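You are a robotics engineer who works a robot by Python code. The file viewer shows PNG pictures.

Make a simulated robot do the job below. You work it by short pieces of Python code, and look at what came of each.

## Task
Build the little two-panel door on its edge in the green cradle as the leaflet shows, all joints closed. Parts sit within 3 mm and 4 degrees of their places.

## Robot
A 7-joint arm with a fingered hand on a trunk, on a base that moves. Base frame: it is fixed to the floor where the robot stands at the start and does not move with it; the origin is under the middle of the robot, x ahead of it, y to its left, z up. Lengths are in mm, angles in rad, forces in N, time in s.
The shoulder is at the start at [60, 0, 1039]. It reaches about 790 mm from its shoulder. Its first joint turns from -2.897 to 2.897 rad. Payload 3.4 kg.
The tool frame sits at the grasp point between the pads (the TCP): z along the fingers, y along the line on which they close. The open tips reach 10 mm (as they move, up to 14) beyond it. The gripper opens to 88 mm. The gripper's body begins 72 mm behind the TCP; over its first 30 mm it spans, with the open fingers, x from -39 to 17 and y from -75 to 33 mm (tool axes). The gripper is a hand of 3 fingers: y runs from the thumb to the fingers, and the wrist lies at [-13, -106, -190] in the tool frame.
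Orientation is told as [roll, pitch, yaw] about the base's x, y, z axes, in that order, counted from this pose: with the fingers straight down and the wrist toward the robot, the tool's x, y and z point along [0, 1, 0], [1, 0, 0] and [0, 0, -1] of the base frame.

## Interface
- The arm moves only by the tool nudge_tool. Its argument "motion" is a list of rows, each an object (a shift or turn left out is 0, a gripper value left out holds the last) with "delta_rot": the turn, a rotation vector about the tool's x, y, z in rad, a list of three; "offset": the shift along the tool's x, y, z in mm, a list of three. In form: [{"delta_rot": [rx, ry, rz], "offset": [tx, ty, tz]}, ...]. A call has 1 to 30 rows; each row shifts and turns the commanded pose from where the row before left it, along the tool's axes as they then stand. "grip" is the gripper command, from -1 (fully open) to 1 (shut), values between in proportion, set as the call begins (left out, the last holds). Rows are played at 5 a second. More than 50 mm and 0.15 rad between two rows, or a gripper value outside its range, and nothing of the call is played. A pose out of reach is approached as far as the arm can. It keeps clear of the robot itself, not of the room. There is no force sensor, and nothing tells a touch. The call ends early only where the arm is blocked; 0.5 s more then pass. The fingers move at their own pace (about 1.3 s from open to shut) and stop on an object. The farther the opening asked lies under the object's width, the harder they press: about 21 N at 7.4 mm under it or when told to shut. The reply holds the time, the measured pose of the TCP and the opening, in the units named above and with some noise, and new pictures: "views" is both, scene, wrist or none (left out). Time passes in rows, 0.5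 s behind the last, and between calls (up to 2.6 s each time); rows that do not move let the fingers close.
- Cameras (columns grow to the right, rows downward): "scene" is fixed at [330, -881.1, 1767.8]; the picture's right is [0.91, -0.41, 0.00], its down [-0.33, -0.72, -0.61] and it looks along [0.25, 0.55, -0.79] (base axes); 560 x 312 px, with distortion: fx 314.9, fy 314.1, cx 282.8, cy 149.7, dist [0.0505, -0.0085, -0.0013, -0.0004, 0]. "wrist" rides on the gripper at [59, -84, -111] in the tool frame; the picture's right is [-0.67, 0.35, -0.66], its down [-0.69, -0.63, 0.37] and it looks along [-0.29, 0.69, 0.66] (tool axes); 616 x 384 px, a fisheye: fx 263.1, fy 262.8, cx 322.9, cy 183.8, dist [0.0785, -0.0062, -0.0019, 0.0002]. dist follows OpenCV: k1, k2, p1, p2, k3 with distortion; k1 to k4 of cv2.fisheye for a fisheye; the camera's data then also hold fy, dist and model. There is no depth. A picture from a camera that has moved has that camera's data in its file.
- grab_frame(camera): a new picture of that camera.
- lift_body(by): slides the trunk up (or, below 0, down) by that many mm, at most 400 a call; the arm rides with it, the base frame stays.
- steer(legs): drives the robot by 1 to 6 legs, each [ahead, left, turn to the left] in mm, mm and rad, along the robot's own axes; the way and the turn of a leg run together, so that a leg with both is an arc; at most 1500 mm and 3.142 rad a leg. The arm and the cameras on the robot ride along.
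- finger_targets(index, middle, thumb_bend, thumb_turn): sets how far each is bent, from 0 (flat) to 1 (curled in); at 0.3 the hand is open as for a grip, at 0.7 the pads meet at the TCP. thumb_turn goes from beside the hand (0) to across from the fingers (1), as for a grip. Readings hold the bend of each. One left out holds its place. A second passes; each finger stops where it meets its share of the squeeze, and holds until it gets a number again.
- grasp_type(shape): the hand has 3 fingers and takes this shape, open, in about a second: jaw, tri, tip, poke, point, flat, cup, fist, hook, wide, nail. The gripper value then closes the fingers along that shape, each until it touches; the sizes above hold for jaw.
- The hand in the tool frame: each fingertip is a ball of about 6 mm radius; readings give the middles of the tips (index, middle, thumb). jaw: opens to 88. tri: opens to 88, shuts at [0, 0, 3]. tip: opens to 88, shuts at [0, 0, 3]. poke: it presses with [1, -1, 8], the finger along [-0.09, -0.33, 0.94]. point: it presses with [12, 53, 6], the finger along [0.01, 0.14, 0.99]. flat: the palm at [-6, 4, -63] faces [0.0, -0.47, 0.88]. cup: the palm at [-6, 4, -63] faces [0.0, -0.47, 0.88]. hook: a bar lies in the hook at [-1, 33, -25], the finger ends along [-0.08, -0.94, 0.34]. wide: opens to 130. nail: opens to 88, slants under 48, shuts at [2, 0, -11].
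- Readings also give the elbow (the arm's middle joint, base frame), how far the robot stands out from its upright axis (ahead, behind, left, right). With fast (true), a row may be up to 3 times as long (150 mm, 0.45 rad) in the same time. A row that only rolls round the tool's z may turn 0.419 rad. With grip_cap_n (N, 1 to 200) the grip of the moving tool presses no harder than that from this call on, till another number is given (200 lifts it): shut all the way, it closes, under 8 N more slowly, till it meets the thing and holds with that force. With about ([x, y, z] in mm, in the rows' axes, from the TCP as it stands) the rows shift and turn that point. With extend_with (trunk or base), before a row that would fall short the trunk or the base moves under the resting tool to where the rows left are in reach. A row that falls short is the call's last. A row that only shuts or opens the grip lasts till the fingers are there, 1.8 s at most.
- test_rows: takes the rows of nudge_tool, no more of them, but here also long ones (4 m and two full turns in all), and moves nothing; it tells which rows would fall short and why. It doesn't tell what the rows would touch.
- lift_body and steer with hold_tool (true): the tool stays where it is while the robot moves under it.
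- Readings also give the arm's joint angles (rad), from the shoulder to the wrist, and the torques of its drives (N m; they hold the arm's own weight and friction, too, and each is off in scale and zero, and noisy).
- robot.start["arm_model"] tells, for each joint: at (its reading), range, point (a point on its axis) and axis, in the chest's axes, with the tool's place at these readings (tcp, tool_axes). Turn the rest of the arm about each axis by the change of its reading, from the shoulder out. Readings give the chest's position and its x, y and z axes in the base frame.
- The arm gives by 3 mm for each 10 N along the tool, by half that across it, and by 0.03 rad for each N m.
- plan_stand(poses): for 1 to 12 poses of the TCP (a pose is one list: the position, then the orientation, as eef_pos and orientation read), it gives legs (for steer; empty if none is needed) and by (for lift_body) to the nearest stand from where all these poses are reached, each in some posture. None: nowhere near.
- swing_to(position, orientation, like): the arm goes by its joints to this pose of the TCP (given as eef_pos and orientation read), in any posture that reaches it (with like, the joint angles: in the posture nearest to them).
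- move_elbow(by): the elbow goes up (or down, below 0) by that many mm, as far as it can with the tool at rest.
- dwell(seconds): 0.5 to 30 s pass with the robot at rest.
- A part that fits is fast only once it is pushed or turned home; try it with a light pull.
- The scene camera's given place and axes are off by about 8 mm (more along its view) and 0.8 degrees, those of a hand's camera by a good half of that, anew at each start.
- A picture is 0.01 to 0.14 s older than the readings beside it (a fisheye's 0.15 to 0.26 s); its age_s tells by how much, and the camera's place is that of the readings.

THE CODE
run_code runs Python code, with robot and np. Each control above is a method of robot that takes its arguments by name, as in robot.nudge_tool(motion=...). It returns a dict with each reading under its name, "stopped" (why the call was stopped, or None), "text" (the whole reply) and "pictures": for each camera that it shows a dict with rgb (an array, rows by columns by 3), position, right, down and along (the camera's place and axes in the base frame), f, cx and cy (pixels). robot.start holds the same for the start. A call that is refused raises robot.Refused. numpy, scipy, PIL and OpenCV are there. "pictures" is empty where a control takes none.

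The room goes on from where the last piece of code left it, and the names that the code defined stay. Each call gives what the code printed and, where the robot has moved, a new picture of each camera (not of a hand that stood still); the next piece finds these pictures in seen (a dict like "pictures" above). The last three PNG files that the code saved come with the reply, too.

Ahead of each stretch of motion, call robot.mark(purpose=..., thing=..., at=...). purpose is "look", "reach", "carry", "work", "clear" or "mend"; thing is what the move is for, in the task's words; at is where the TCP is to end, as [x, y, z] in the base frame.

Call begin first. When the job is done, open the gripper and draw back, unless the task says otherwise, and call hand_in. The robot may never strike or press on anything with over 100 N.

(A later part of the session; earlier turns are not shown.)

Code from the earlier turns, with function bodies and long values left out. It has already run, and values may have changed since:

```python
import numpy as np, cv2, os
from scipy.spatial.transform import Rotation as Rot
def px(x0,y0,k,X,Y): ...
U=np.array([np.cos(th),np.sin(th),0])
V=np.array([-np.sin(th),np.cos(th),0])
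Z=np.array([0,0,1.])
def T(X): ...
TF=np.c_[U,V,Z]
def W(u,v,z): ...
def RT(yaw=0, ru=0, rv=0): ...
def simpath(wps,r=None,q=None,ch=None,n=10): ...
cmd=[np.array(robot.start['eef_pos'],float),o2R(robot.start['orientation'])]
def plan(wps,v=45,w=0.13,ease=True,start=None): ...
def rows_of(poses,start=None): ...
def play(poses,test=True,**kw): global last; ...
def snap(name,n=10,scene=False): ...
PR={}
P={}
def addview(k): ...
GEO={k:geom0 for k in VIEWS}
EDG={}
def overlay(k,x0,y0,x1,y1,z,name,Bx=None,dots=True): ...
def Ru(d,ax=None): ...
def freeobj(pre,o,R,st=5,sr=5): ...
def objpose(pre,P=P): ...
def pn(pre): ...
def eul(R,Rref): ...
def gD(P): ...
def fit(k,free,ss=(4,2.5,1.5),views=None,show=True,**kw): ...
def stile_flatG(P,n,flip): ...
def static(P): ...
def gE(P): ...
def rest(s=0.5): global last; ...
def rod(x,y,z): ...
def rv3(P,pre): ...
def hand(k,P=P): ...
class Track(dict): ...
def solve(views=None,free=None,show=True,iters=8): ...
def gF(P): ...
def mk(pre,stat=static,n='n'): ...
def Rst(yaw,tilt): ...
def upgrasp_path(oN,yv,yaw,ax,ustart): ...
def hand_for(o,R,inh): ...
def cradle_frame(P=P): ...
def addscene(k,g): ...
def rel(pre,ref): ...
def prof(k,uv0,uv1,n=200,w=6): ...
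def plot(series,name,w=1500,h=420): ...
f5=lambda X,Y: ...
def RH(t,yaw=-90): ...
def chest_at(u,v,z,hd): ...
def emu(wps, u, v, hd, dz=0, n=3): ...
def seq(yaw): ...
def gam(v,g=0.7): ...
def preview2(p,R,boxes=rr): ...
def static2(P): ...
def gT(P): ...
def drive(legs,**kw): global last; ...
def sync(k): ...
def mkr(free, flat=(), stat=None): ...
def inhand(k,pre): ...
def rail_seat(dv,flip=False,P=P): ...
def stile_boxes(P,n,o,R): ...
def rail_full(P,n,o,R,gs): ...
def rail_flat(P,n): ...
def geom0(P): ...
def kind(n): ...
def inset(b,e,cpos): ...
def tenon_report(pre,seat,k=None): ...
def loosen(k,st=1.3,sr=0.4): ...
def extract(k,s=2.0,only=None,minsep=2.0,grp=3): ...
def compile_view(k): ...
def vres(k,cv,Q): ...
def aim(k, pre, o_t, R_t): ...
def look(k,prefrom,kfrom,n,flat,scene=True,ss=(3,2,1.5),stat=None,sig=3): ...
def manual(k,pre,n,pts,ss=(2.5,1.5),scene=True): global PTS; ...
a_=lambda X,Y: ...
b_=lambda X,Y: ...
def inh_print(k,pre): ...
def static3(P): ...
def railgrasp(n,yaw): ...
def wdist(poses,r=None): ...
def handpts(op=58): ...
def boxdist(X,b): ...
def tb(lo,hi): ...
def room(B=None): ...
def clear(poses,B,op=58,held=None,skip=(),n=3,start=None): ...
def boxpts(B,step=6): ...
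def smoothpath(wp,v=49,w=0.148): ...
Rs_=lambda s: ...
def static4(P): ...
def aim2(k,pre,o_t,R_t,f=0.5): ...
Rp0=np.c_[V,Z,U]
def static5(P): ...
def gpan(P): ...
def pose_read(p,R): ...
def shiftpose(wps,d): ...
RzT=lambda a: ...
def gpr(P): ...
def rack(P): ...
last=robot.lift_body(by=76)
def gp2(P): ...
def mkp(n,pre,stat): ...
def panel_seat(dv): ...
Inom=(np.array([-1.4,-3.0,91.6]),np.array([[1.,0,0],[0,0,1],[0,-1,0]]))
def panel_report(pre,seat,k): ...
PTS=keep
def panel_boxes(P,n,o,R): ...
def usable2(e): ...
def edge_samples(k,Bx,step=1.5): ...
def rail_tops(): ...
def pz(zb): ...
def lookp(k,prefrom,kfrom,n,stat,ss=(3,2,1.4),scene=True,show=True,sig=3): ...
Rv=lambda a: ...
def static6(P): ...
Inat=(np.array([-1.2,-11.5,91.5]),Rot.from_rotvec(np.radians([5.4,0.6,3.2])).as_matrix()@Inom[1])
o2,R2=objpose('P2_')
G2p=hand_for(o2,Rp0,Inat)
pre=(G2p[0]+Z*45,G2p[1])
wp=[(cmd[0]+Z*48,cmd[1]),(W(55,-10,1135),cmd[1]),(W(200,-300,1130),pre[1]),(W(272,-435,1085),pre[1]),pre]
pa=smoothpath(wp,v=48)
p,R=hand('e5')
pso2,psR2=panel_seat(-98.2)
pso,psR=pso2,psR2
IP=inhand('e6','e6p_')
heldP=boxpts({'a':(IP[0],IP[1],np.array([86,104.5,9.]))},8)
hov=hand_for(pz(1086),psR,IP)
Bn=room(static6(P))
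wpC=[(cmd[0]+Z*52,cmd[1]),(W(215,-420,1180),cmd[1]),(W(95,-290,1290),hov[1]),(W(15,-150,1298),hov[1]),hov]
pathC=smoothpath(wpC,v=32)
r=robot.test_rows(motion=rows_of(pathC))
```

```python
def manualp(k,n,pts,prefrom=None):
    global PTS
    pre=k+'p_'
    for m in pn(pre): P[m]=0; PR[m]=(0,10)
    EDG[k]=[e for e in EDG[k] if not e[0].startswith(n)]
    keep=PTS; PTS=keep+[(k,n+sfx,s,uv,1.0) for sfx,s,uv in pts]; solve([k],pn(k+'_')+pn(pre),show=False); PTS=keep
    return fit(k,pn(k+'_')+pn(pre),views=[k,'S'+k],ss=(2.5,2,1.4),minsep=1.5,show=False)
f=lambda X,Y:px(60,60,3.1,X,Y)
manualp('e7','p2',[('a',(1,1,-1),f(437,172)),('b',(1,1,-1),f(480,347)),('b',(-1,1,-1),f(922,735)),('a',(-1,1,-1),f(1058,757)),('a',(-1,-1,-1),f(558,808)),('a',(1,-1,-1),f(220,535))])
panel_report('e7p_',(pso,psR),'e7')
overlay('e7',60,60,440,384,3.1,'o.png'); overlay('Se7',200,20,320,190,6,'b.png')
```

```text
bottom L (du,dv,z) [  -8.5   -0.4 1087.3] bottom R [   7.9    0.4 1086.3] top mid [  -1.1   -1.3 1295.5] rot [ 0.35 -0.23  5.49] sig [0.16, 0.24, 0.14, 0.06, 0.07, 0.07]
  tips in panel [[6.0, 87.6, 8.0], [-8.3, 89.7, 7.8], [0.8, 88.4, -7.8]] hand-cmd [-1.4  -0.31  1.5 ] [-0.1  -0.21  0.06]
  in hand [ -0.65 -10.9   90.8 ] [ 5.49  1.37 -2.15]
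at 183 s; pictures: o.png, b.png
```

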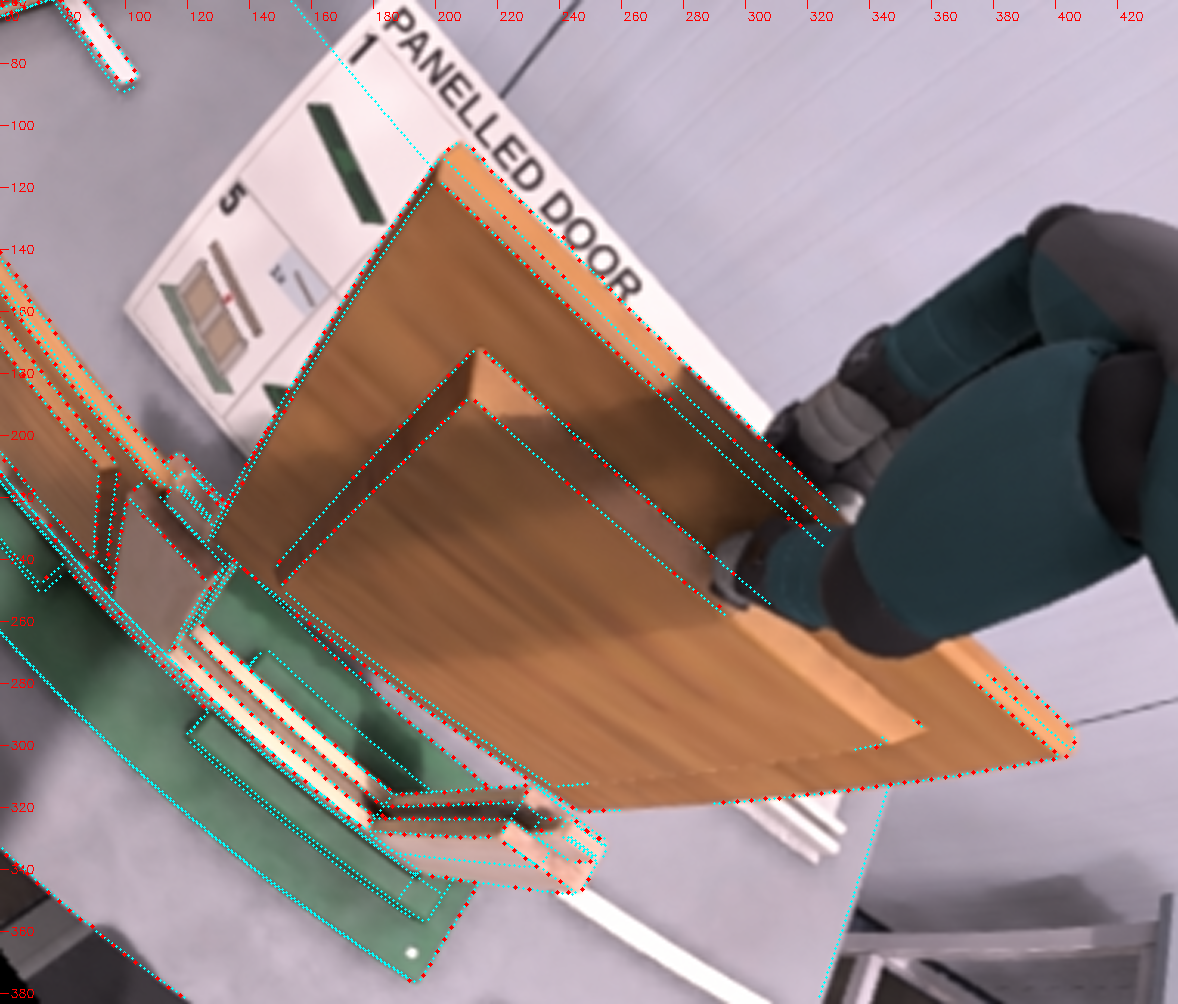

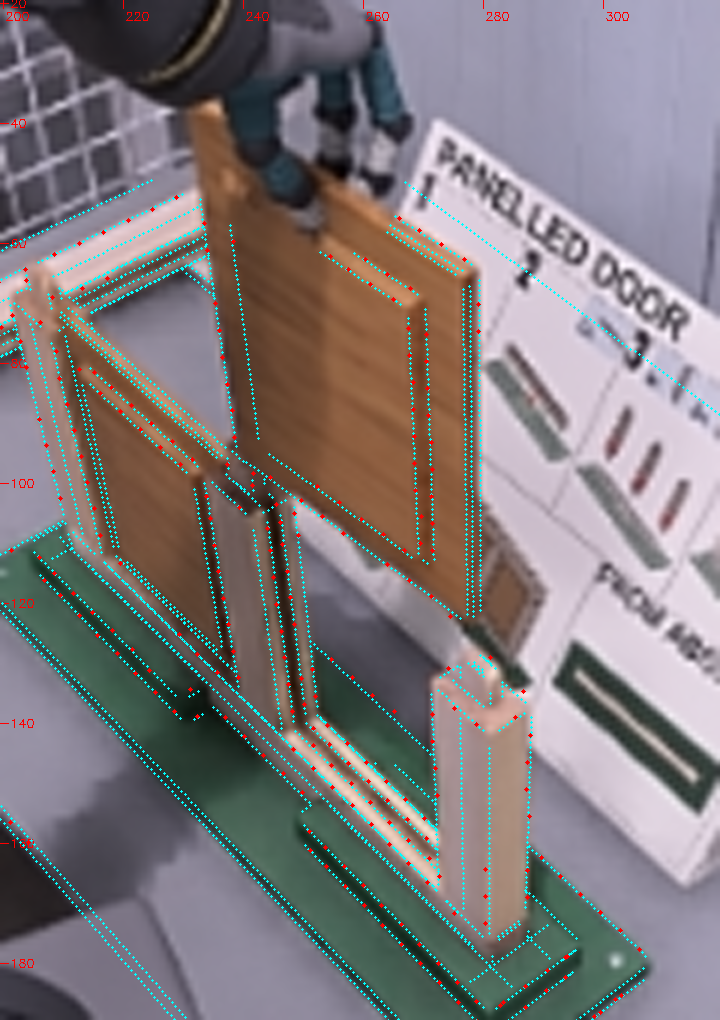

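```python
h=aim2('e7','e7p_',pz(1080.5),psR,f=0.7); print(T(h[0]),eul(h[1],RT(0)))
r=robot.test_rows(motion=rows_of([h]+[(h[0]-Z*d,h[1]) for d in range(30,241,30)])); print(r['text'])
_=simpath([h]+[(h[0]-Z*d,h[1]) for d in (80,160,235)])
robot.mark(purpose='carry',thing='second panel',at=[float(x) for x in h[0]])
play(plan([h],v=3,w=0.025)); rest(1.0)
lookp('e8','e7p_','e7','p2',static6,show=False); panel_report('e8p_',(pso,psR),'e8')
overlay('e8',60,60,440,384,3.1,'o.png')
```

```text
hand-cmd [-1.4  -0.31  1.5 ] [-0.1  -0.21  0.06]
[[  -1.16 -103.83 1276.24]] [-1.38 -5.51 -2.23]
every row is in reach
fingertips at the last pose, as now bent (base frame): [[553.0, -225.0, 1031.0], [558.0, -239.0, 1033.0], [540.0, -234.0, 1032.0]]
q [ 0.47 -0.62  0.86  1.69  0.32  1.13  0.19] err 0.0 elbow [-409. -166. 1339.] wrist [-125. -108. 1455.]
q [ 0.41 -0.7   0.9   1.99  0.37  0.9   0.2 ] err 0.0 elbow [-430. -160. 1328.] wrist [-125. -107. 1375.]
q [ 0.4  -0.71  1.02  2.21  0.43  0.66  0.22] err 0.0 elbow [-433. -156. 1324.] wrist [-125. -107. 1295.]
q [ 0.49 -0.66  1.24  2.36  0.47  0.41  0.26] err 0.0 elbow [-416. -148. 1327.] wrist [-125. -107. 1220.]
t 184.5 stopped None tcp(T) [  -0.97 -103.07 1276.  ] err(T) [ 0.19  0.76 -0.24] rot err deg [-0.09  0.21 -0.5 ] width 0.5 bend [0.69, 0.7, 0.67, 1.0]
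  q [0.403, -0.56, 0.857, 1.682, 0.216, 1.114, 0.269] tq [0.25, 0.98, -3.24, -6.41, -0.24, -0.83, 0.0] elbow [-408. -181. 1346.] chest [221.0, -487.9, 1114.5] tips [[3.7, 5.3, 4.2], [-10.6, 5.8, 2.5], [-2.1, -10.2, 2.1]]
t 185.5 stopped None tcp(T) [  -0.94 -102.98 1276.  ] err(T) [ 0.22  0.86 -0.24] rot err deg [-0.09  0.21 -0.5 ] width 0.9 bend [0.7, 0.7, 0.67, 1.0]
  q [0.403, -0.56, 0.857, 1.682, 0.218, 1.115, 0.271] tq [-0.17, 0.91, -3.47, -6.23, -0.15, -0.9, -0.05] elbow [-408. -181. 1346.] chest [221.0, -487.8, 1114.5] tips [[3.3, 4.0, 3.9], [-8.4, 6.4, 3.2], [-2.1, -10.2, 2.1]]
bottom L (du,dv,z) [   0.1    1.7 1080. ] bottom R [  -0.1    1.8 1078.3] top mid [   0.3   -0.3 1287.8] rot [ 0.56  0.06 -0.06] sig [0.18, 0.28, 0.15, 0.07, 0.07, 0.07]
  tips in panel [[5.7, 87.9, 6.6], [-6.1, 89.2, 8.5], [0.9, 88.5, -7.9]] hand-cmd [ 0.12 -0.08 -1.26] [-0.05  0.05 -0.24]
  in hand [  0.24 -10.89  90.89] [ 5.52  1.99 -2.3 ]
at 185 s; pictures: scene, wrist, o.png
```

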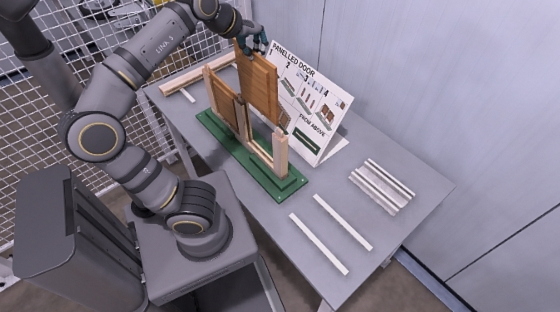

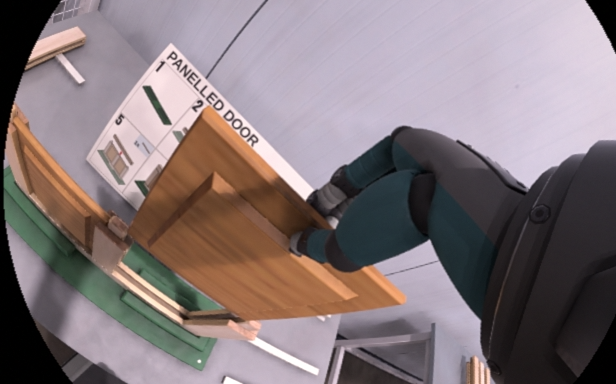

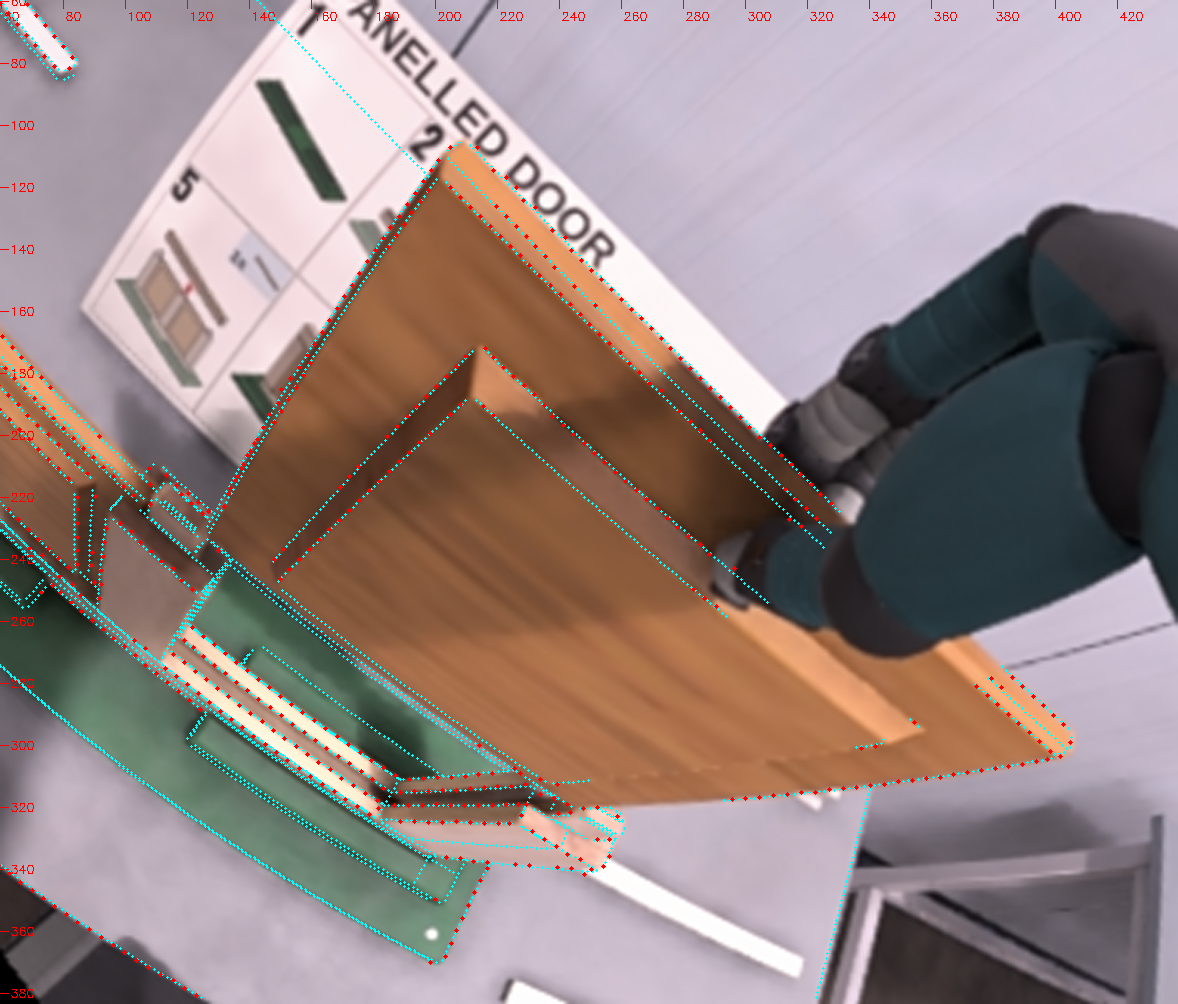

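```python
c=cmd[0]-U*0.3-V*1.0
robot.mark(purpose='carry',thing='second panel',at=[float(x) for x in c-Z*25.5])
play(plan([(c-Z*2,cmd[1]),(c-Z*25.5,cmd[1])],v=4)); rest(0.5)
lookp('e9','e8p_','e8','p2',static6,show=False); panel_report('e9p_',(pso,psR),'e9')
overlay('e9',70,170,290,384,5.3,'o.png')
```

```text
t 188.0 stopped None tcp(T) [   0.4 -104.1 1250.1] err(T) [ 1.86  0.74 -0.64] rot err deg [-0.09  0.21 -0.5 ] width 0.6 bend [0.7, 0.7, 0.67, 1.0]
  q [0.374, -0.59, 0.852, 1.785, 0.23, 1.04, 0.271] tq [-0.03, 1.4, -3.64, -5.92, -0.17, -0.95, -0.08] elbow [-415. -180. 1345.] chest [221.0, -487.8, 1114.5] tips [[3.3, 4.0, 3.9], [-11.5, 6.0, 3.0], [-2.0, -10.9, 3.7]]
t 188.5 stopped None tcp(T) [   0.8  -104.52 1249.6 ] err(T) [ 2.25  0.31 -1.14] rot err deg [-0.09  0.21 -0.5 ] width 0.6 bend [0.7, 0.7, 0.67, 1.0]
  q [0.374, -0.59, 0.852, 1.787, 0.23, 1.038, 0.271] tq [-0.16, 0.9, -3.55, -6.26, -0.14, -0.89, -0.04] elbow [-415. -180. 1345.] chest [221.0, -487.8, 1114.5] tips [[3.3, 4.0, 3.9], [-11.5, 6.0, 3.0], [-2.0, -10.9, 3.7]]
bottom L (du,dv,z) [  -0.    -0.9 1052.9] bottom R [   4.3   -0.8 1053.1] top mid [  -0.9   -0.7 1261.7] rot [-0.05 -0.83  1.45] sig [0.16, 0.27, 0.13, 0.06, 0.07, 0.07]
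  tips in panel [[5.4, 88.2, 6.9], [-9.4, 89.6, 7.8], [1.1, 87.3, -8.3]] hand-cmd [-0.32  0.29 -1.57] [-0.11 -0.11 -0.28]
  in hand [-0.47 -9.91 91.35] [ 4.76  1.54 -3.86]
at 189 s; pictures: scene, wrist, o.png
```

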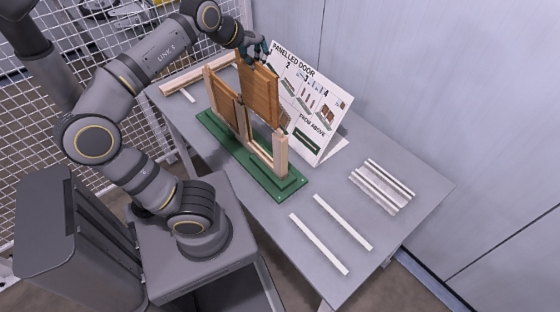

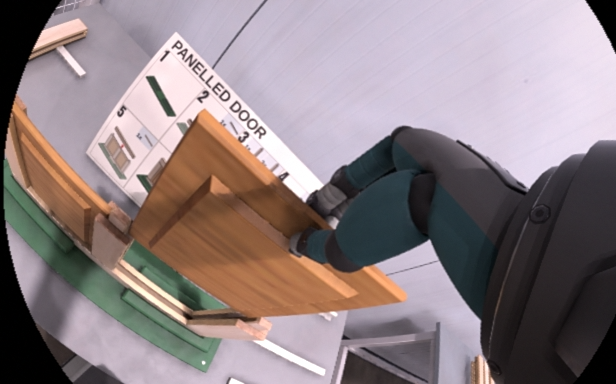

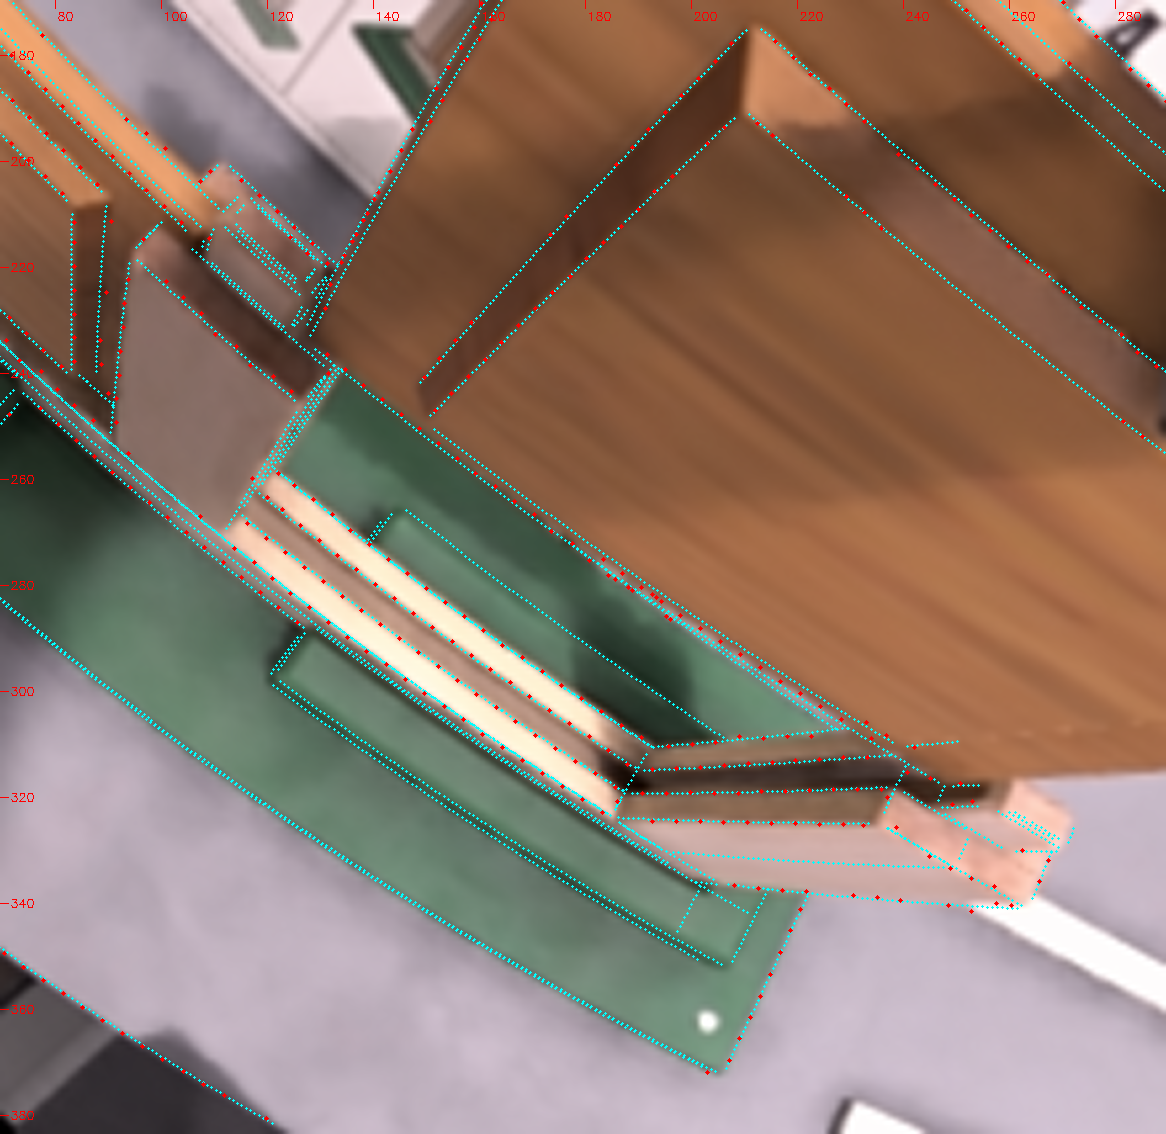

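```python
h=aim2('e9','e9p_',pz(1052.3)-U*0.3,psR,f=1.0); print((h[0]-cmd[0])@TF,eul(h[1],cmd[1]))
robot.mark(purpose='carry',thing='second panel',at=[float(x) for x in h[0]])
play(plan([h],v=1.5,w=0.012)); rest(0.5)
lookp('f1','e9p_','e9','p2',static6,show=False); panel_report('f1p_',(pso,psR),'f1')
overlay('f1',70,170,290,384,5.3,'o.png')
```

```text
hand-cmd [-0.32  0.29 -1.57] [-0.11 -0.11 -0.28]
[ 0.49  0.63 -0.7 ] [ 0.05  0.83 -1.45]
t 189.9 stopped None tcp(T) [  -0.8 -105.  1248.1] err(T) [ 0.48 -1.09 -0.37] rot err deg [-0.04  0.24 -0.09] width 0.6 bend [0.7, 0.7, 0.67, 1.0]
  q [0.391, -0.588, 0.867, 1.778, 0.225, 1.058, 0.295] tq [-0.46, 0.68, -3.84, -5.96, -0.13, -0.89, 0.0] elbow [-414. -179. 1344.] chest [220.9, -487.8, 1114.5] tips [[3.3, 4.0, 3.9], [-11.5, 6.0, 3.0], [-2.0, -10.9, 3.7]]
t 190.4 stopped None tcp(T) [  -0.9  -104.97 1248.2 ] err(T) [ 0.39 -1.06 -0.27] rot err deg [-0.04  0.24 -0.09] width 0.6 bend [0.7, 0.7, 0.67, 1.0]
  q [0.391, -0.588, 0.867, 1.778, 0.225, 1.058, 0.295] tq [-0.15, 1.07, -3.65, -6.29, -0.19, -0.87, -0.05] elbow [-414. -179. 1344.] chest [221.0, -487.8, 1114.5] tips [[3.3, 4.0, 3.9], [-11.5, 6.0, 3.0], [-2.0, -10.9, 3.7]]
bottom L (du,dv,z) [  -1.    -0.3 1051.5] bottom R [  -0.6   -0.3 1050.7] top mid [  -1.8   -1.2 1259.8] rot [ 0.25 -0.28  0.14] sig [0.16, 0.27, 0.13, 0.06, 0.07, 0.07]
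  tips in panel [[5.4, 87.9, 7.1], [-9.4, 89.4, 8.0], [1.2, 87.1, -8.1]] hand-cmd [-1.34 -1.07 -1.41] [0.05 0.03 0.02]
  in hand [-0.18 -9.58 91.17] [ 4.46  1.74 -3.97]
at 190 s; pictures: scene, wrist, o.png
```

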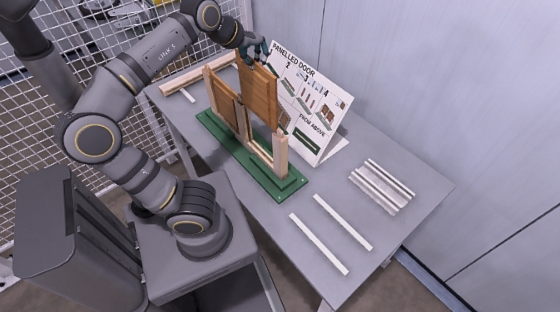

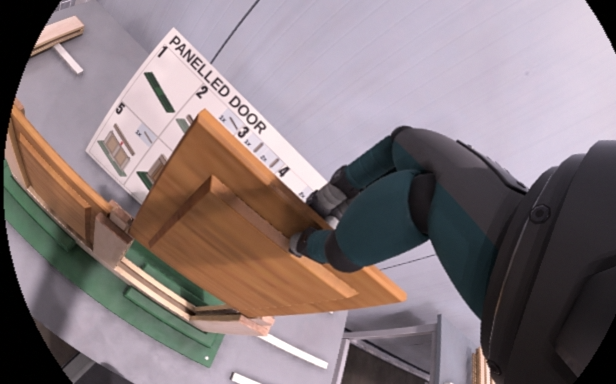

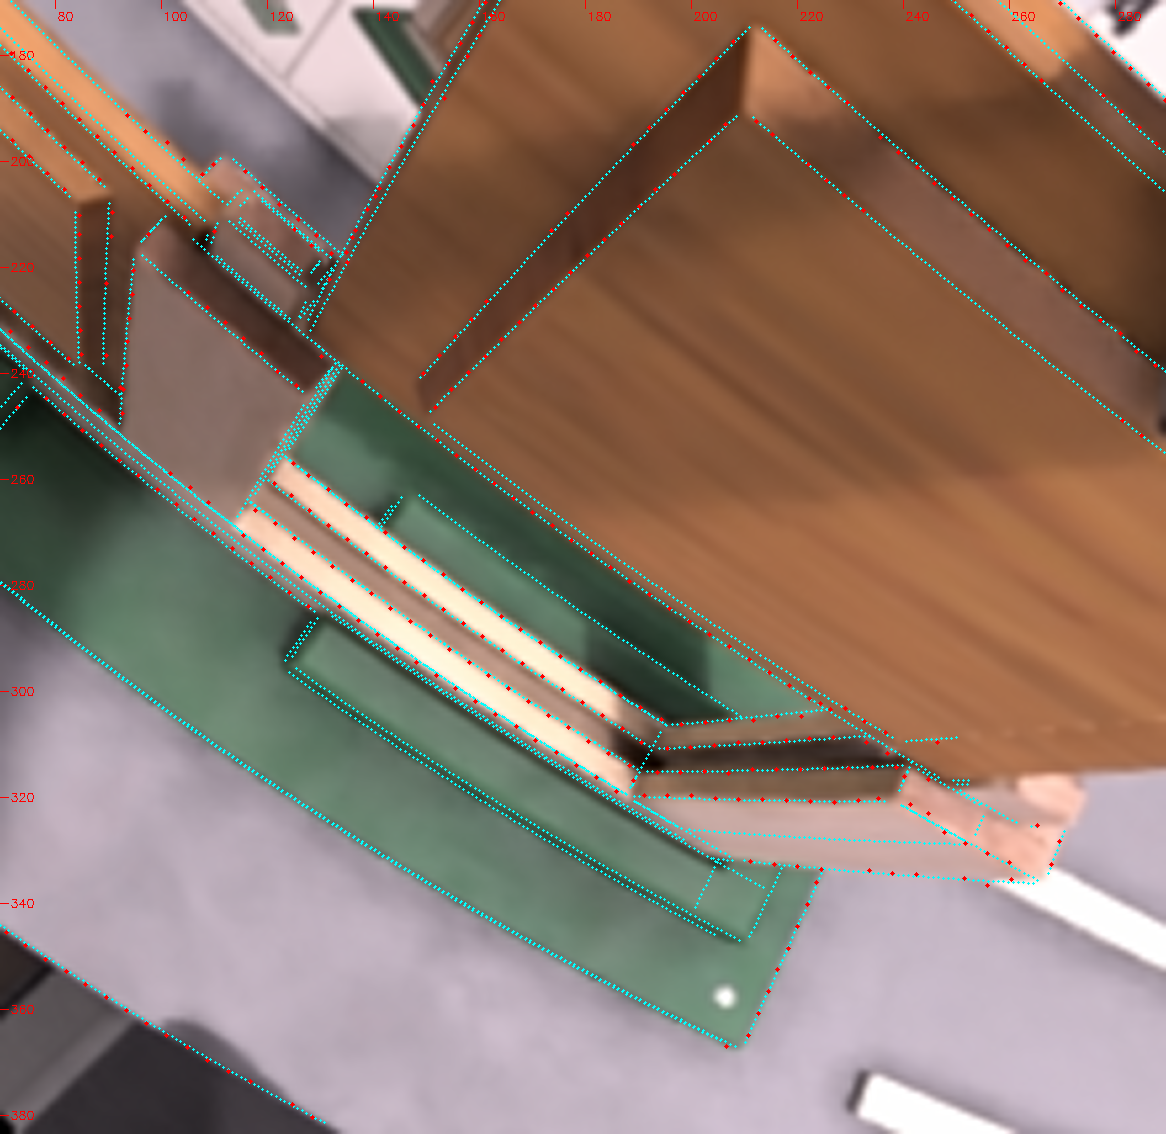

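```python
c=cmd[0]+U*0.5+V*0.2-Z*9
robot.mark(purpose='work',thing='second panel',at=[float(x) for x in c])
play(plan([(c,cmd[1])],v=2.5)); rest(0.5)
lookp('f2','f1p_','f1','p2',static6,show=False); panel_report('f2p_',(pso,psR),'f2')
overlay('f2',70,170,290,384,5.3,'o.png')
```

```text
t 192.0 stopped None tcp(T) [   0.17 -103.09 1241.4 ] err(T) [0.96 0.61 1.93] rot err deg [-0.04  0.24 -0.09] width 0.9 bend [0.7, 0.7, 0.67, 1.0]
  q [0.339, -0.555, 0.862, 1.801, 0.166, 1.028, 0.346] tq [-0.69, 0.1, -3.6, -6.13, -0.09, -0.88, -0.03] elbow [-414. -190. 1346.] chest [221.0, -487.8, 1113.8] tips [[3.8, 3.1, 3.2], [-11.5, 6.0, 3.0], [-0.6, -10.8, 3.7]]
t 192.5 stopped None tcp(T) [  -0.31 -102.95 1241.1 ] err(T) [0.48 0.75 1.63] rot err deg [-0.04  0.24 -0.09] width 0.9 bend [0.7, 0.7, 0.67, 1.0]
  q [0.337, -0.559, 0.862, 1.803, 0.166, 1.028, 0.346] tq [-0.12, 0.6, -3.43, -6.53, -0.2, -0.87, -0.03] elbow [-414. -189. 1347.] chest [221.0, -487.8, 1113.8] tips [[3.8, 3.1, 3.2], [-11.5, 6.0, 3.0], [-0.6, -10.8, 3.7]]
bottom L (du,dv,z) [  -0.2    1.6 1043.3] bottom R [  -0.5    1.6 1042.1] top mid [  -1.     0.2 1251.4] rot [ 0.39 -0.2  -0.1 ] sig [0.16, 0.27, 0.13, 0.06, 0.07, 0.07]
  tips in panel [[5.9, 88.6, 6.2], [-9.6, 89.4, 8.1], [2.3, 87.1, -7.8]] hand-cmd [-0.99 -0.07 -0.82] [0.04 0.03 0.03]
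  in hand [ 0.22 -9.84 91.15] [ 4.55  1.89 -3.72]
at 193 s; pictures: scene, wrist, o.png
```

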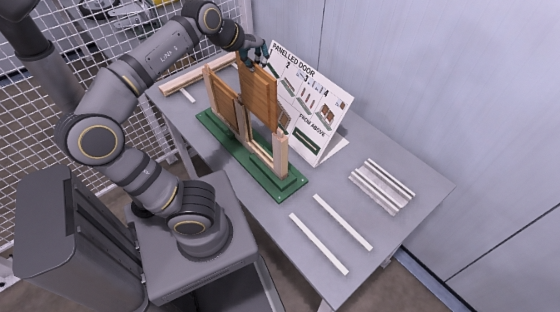

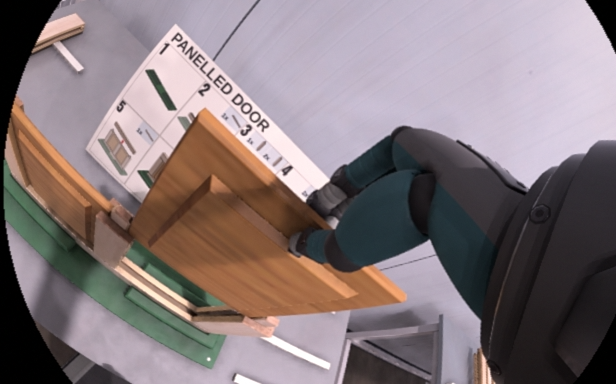

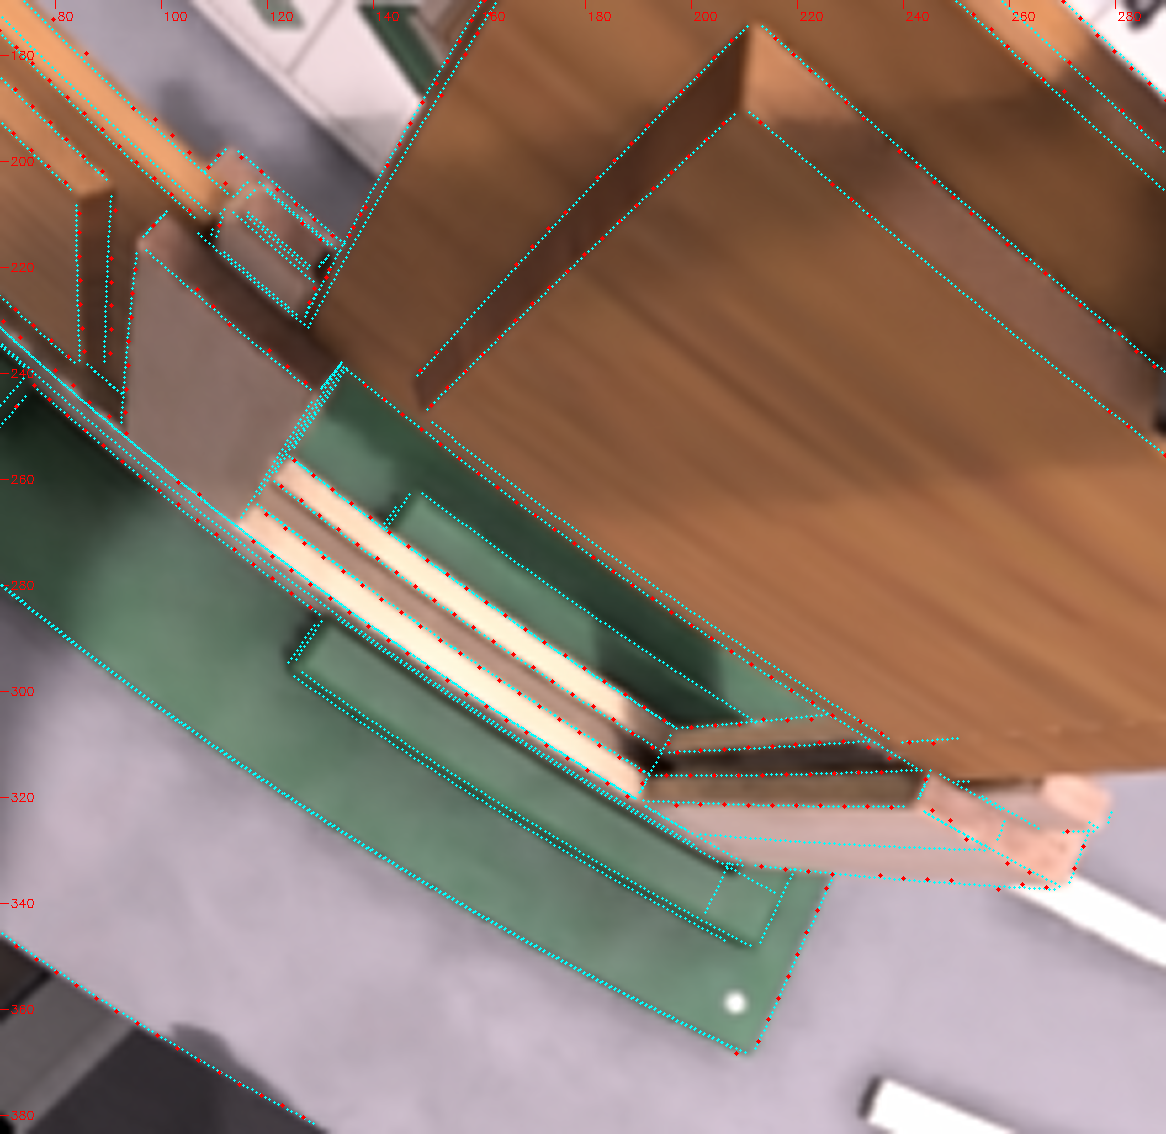

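```python
c=cmd[0]+U*0.6-V*0.3-Z*178
robot.mark(purpose='work',thing='second panel',at=[float(x) for x in c])
play(plan([(c,cmd[1])],v=12)); rest(0.5)
lookp('f3','f2p_','f2','p2',static6,show=False); panel_report('f3p_',(pso,psR),'f3')
overlay('f3',60,40,460,384,3,'o.png')
```

```text
t 196.5 stopped None tcp(T) [   1.09 -103.15 1063.3 ] err(T) [1.28 0.85 1.83] rot err deg [-0.03  0.36 -0.09] width 0.9 bend [0.7, 0.7, 0.67, 1.0]
  q [0.374, -0.518, 1.152, 2.288, 0.07, 0.48, 0.606] tq [-0.58, 0.27, -3.54, -5.88, -0.08, -0.85, -0.07] elbow [-406. -179. 1350.] chest [221.0, -487.9, 1114.1] tips [[3.8, 3.1, 3.2], [-11.5, 6.0, 3.0], [-0.6, -10.8, 3.7]]
t 197.0 stopped None tcp(T) [   1.   -103.12 1063.2 ] err(T) [1.18 0.88 1.73] rot err deg [-0.04  0.24 -0.09] width 0.9 bend [0.7, 0.7, 0.67, 1.0]
  q [0.374, -0.52, 1.152, 2.29, 0.072, 0.478, 0.606] tq [-0.15, 0.61, -3.35, -6.06, -0.17, -0.78, -0.02] elbow [-405. -178. 1349.] chest [221.0, -487.8, 1114.1] tips [[3.8, 3.1, 3.2], [-11.5, 6.0, 3.0], [-0.6, -10.8, 3.7]]
bottom L (du,dv,z) [ -2.1   2.  865. ] bottom R [ -2.5   2.  864.8] top mid [  -0.1    1.8 1073.6] rot [ 0.07  0.6  -0.12] sig [0.12, 0.22, 0.11, 0.06, 0.1, 0.1]
  tips in panel [[5.8, 88.9, 6.3], [-9.6, 89.8, 8.2], [2.3, 87.2, -7.7]] hand-cmd [-0.75  1.74 -0.33] [ 0.05 -0.07  0.01]
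  in hand [ -0.36 -11.3   91.27] [ 5.43  1.52 -3.75]
at 197 s; pictures: scene, wrist, o.png
```

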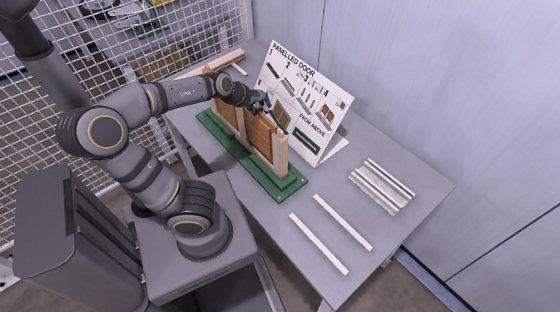

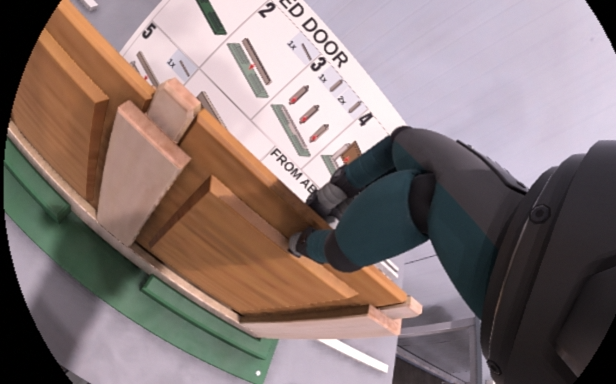

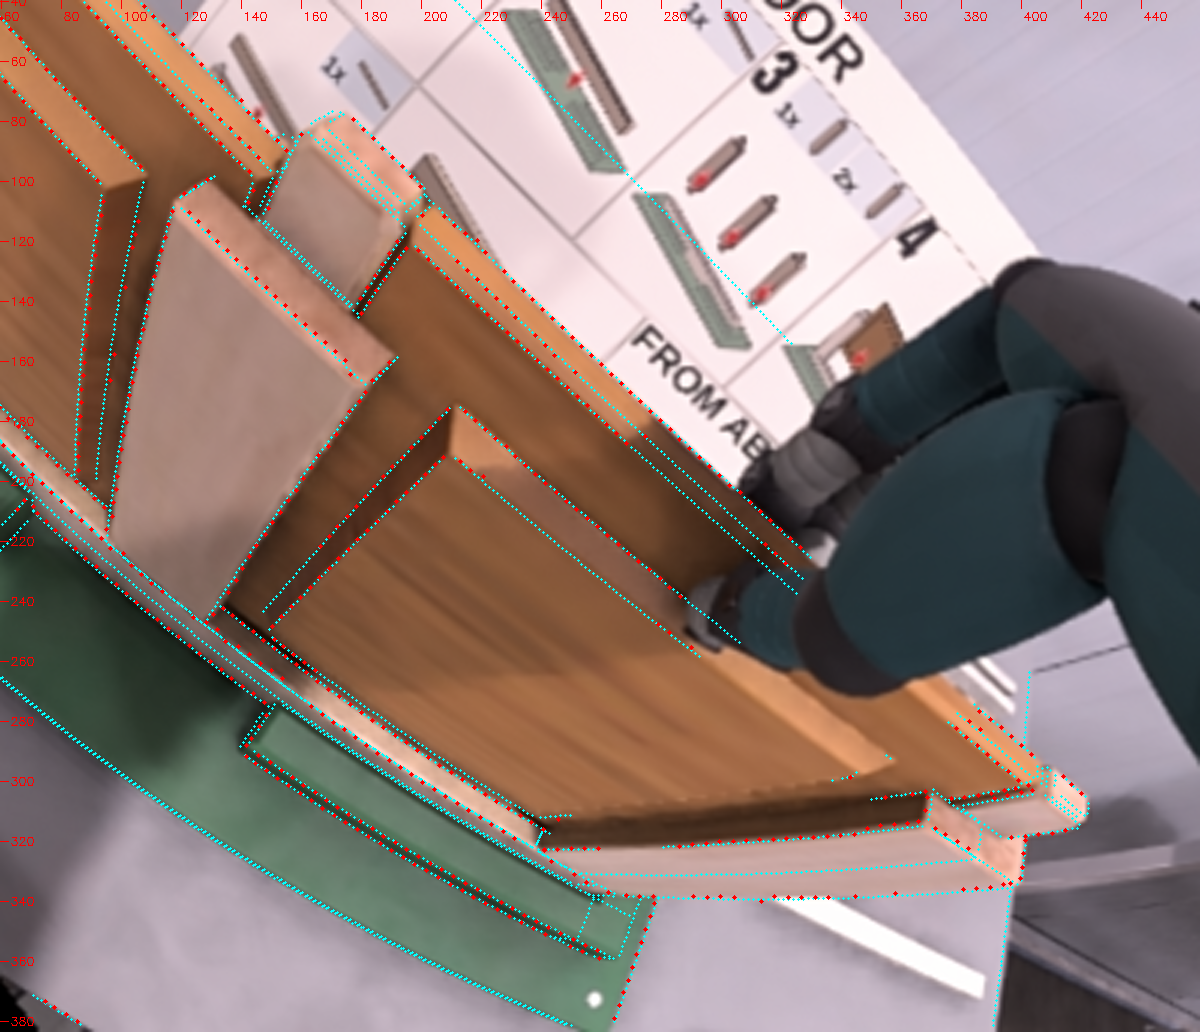

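```python
c=cmd[0]-V*1.6-Z*17.5
robot.mark(purpose='work',thing='second panel',at=[float(x) for x in c])
play(plan([(cmd[0]-V*1.6-Z*6,cmd[1]),(c,cmd[1])],v=3.5)); rest(0.5)
lookp('f4','f3p_','f3','p2',static6,show=False); panel_report('f4p_',(pso,psR),'f4')
overlay('f4',60,20,460,384,3,'o.png')
```

```text
t 198.7 stopped None tcp(T) [  -1.68 -104.43 1047.3 ] err(T) [-1.49  1.18  3.33] rot err deg [-0.04  0.24 -0.09] width 1.0 bend [0.7, 0.7, 0.67, 1.0]
  q [0.396, -0.494, 1.199, 2.325, 0.01, 0.421, 0.675] tq [0.2, 1.62, -2.57, -4.84, -0.17, -0.35, -0.03] elbow [-401. -186. 1351.] chest [219.8, -488.3, 1114.9] tips [[3.8, 3.1, 3.2], [-11.5, 6.0, 3.0], [-0.6, -10.8, 3.7]]
t 199.2 stopped None tcp(T) [  -1.68 -104.43 1047.2 ] err(T) [-1.49  1.18  3.23] rot err deg [-0.04  0.24 -0.09] width 1.0 bend [0.7, 0.7, 0.67, 1.0]
  q [0.396, -0.494, 1.199, 2.325, 0.01, 0.421, 0.675] tq [-0.16, 1.29, -2.68, -4.42, -0.07, -0.3, -0.08] elbow [-401. -186. 1351.] chest [219.8, -488.3, 1114.8] tips [[3.8, 3.1, 3.2], [-11.5, 6.0, 3.0], [-0.6, -10.8, 3.7]]
bottom L (du,dv,z) [ -0.7   0.4 849.7] bottom R [ -0.6   0.4 849.9] top mid [  -0.6    0.6 1058.5] rot [-0.05  0.    0.03] sig [0.12, 0.25, 0.15, 0.08, 0.11, 0.1]
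  tips in panel [[5.8, 88.8, 6.0], [-9.7, 89.6, 7.8], [2.3, 87.2, -8.1]] hand-cmd [-1.44  2.05  1.94] [-0.1  -0.08 -0.05]
  in hand [ -0.18 -10.05  91.29] [ 4.85  1.59 -3.95]
at 199 s; pictures: scene, wrist, o.png
```

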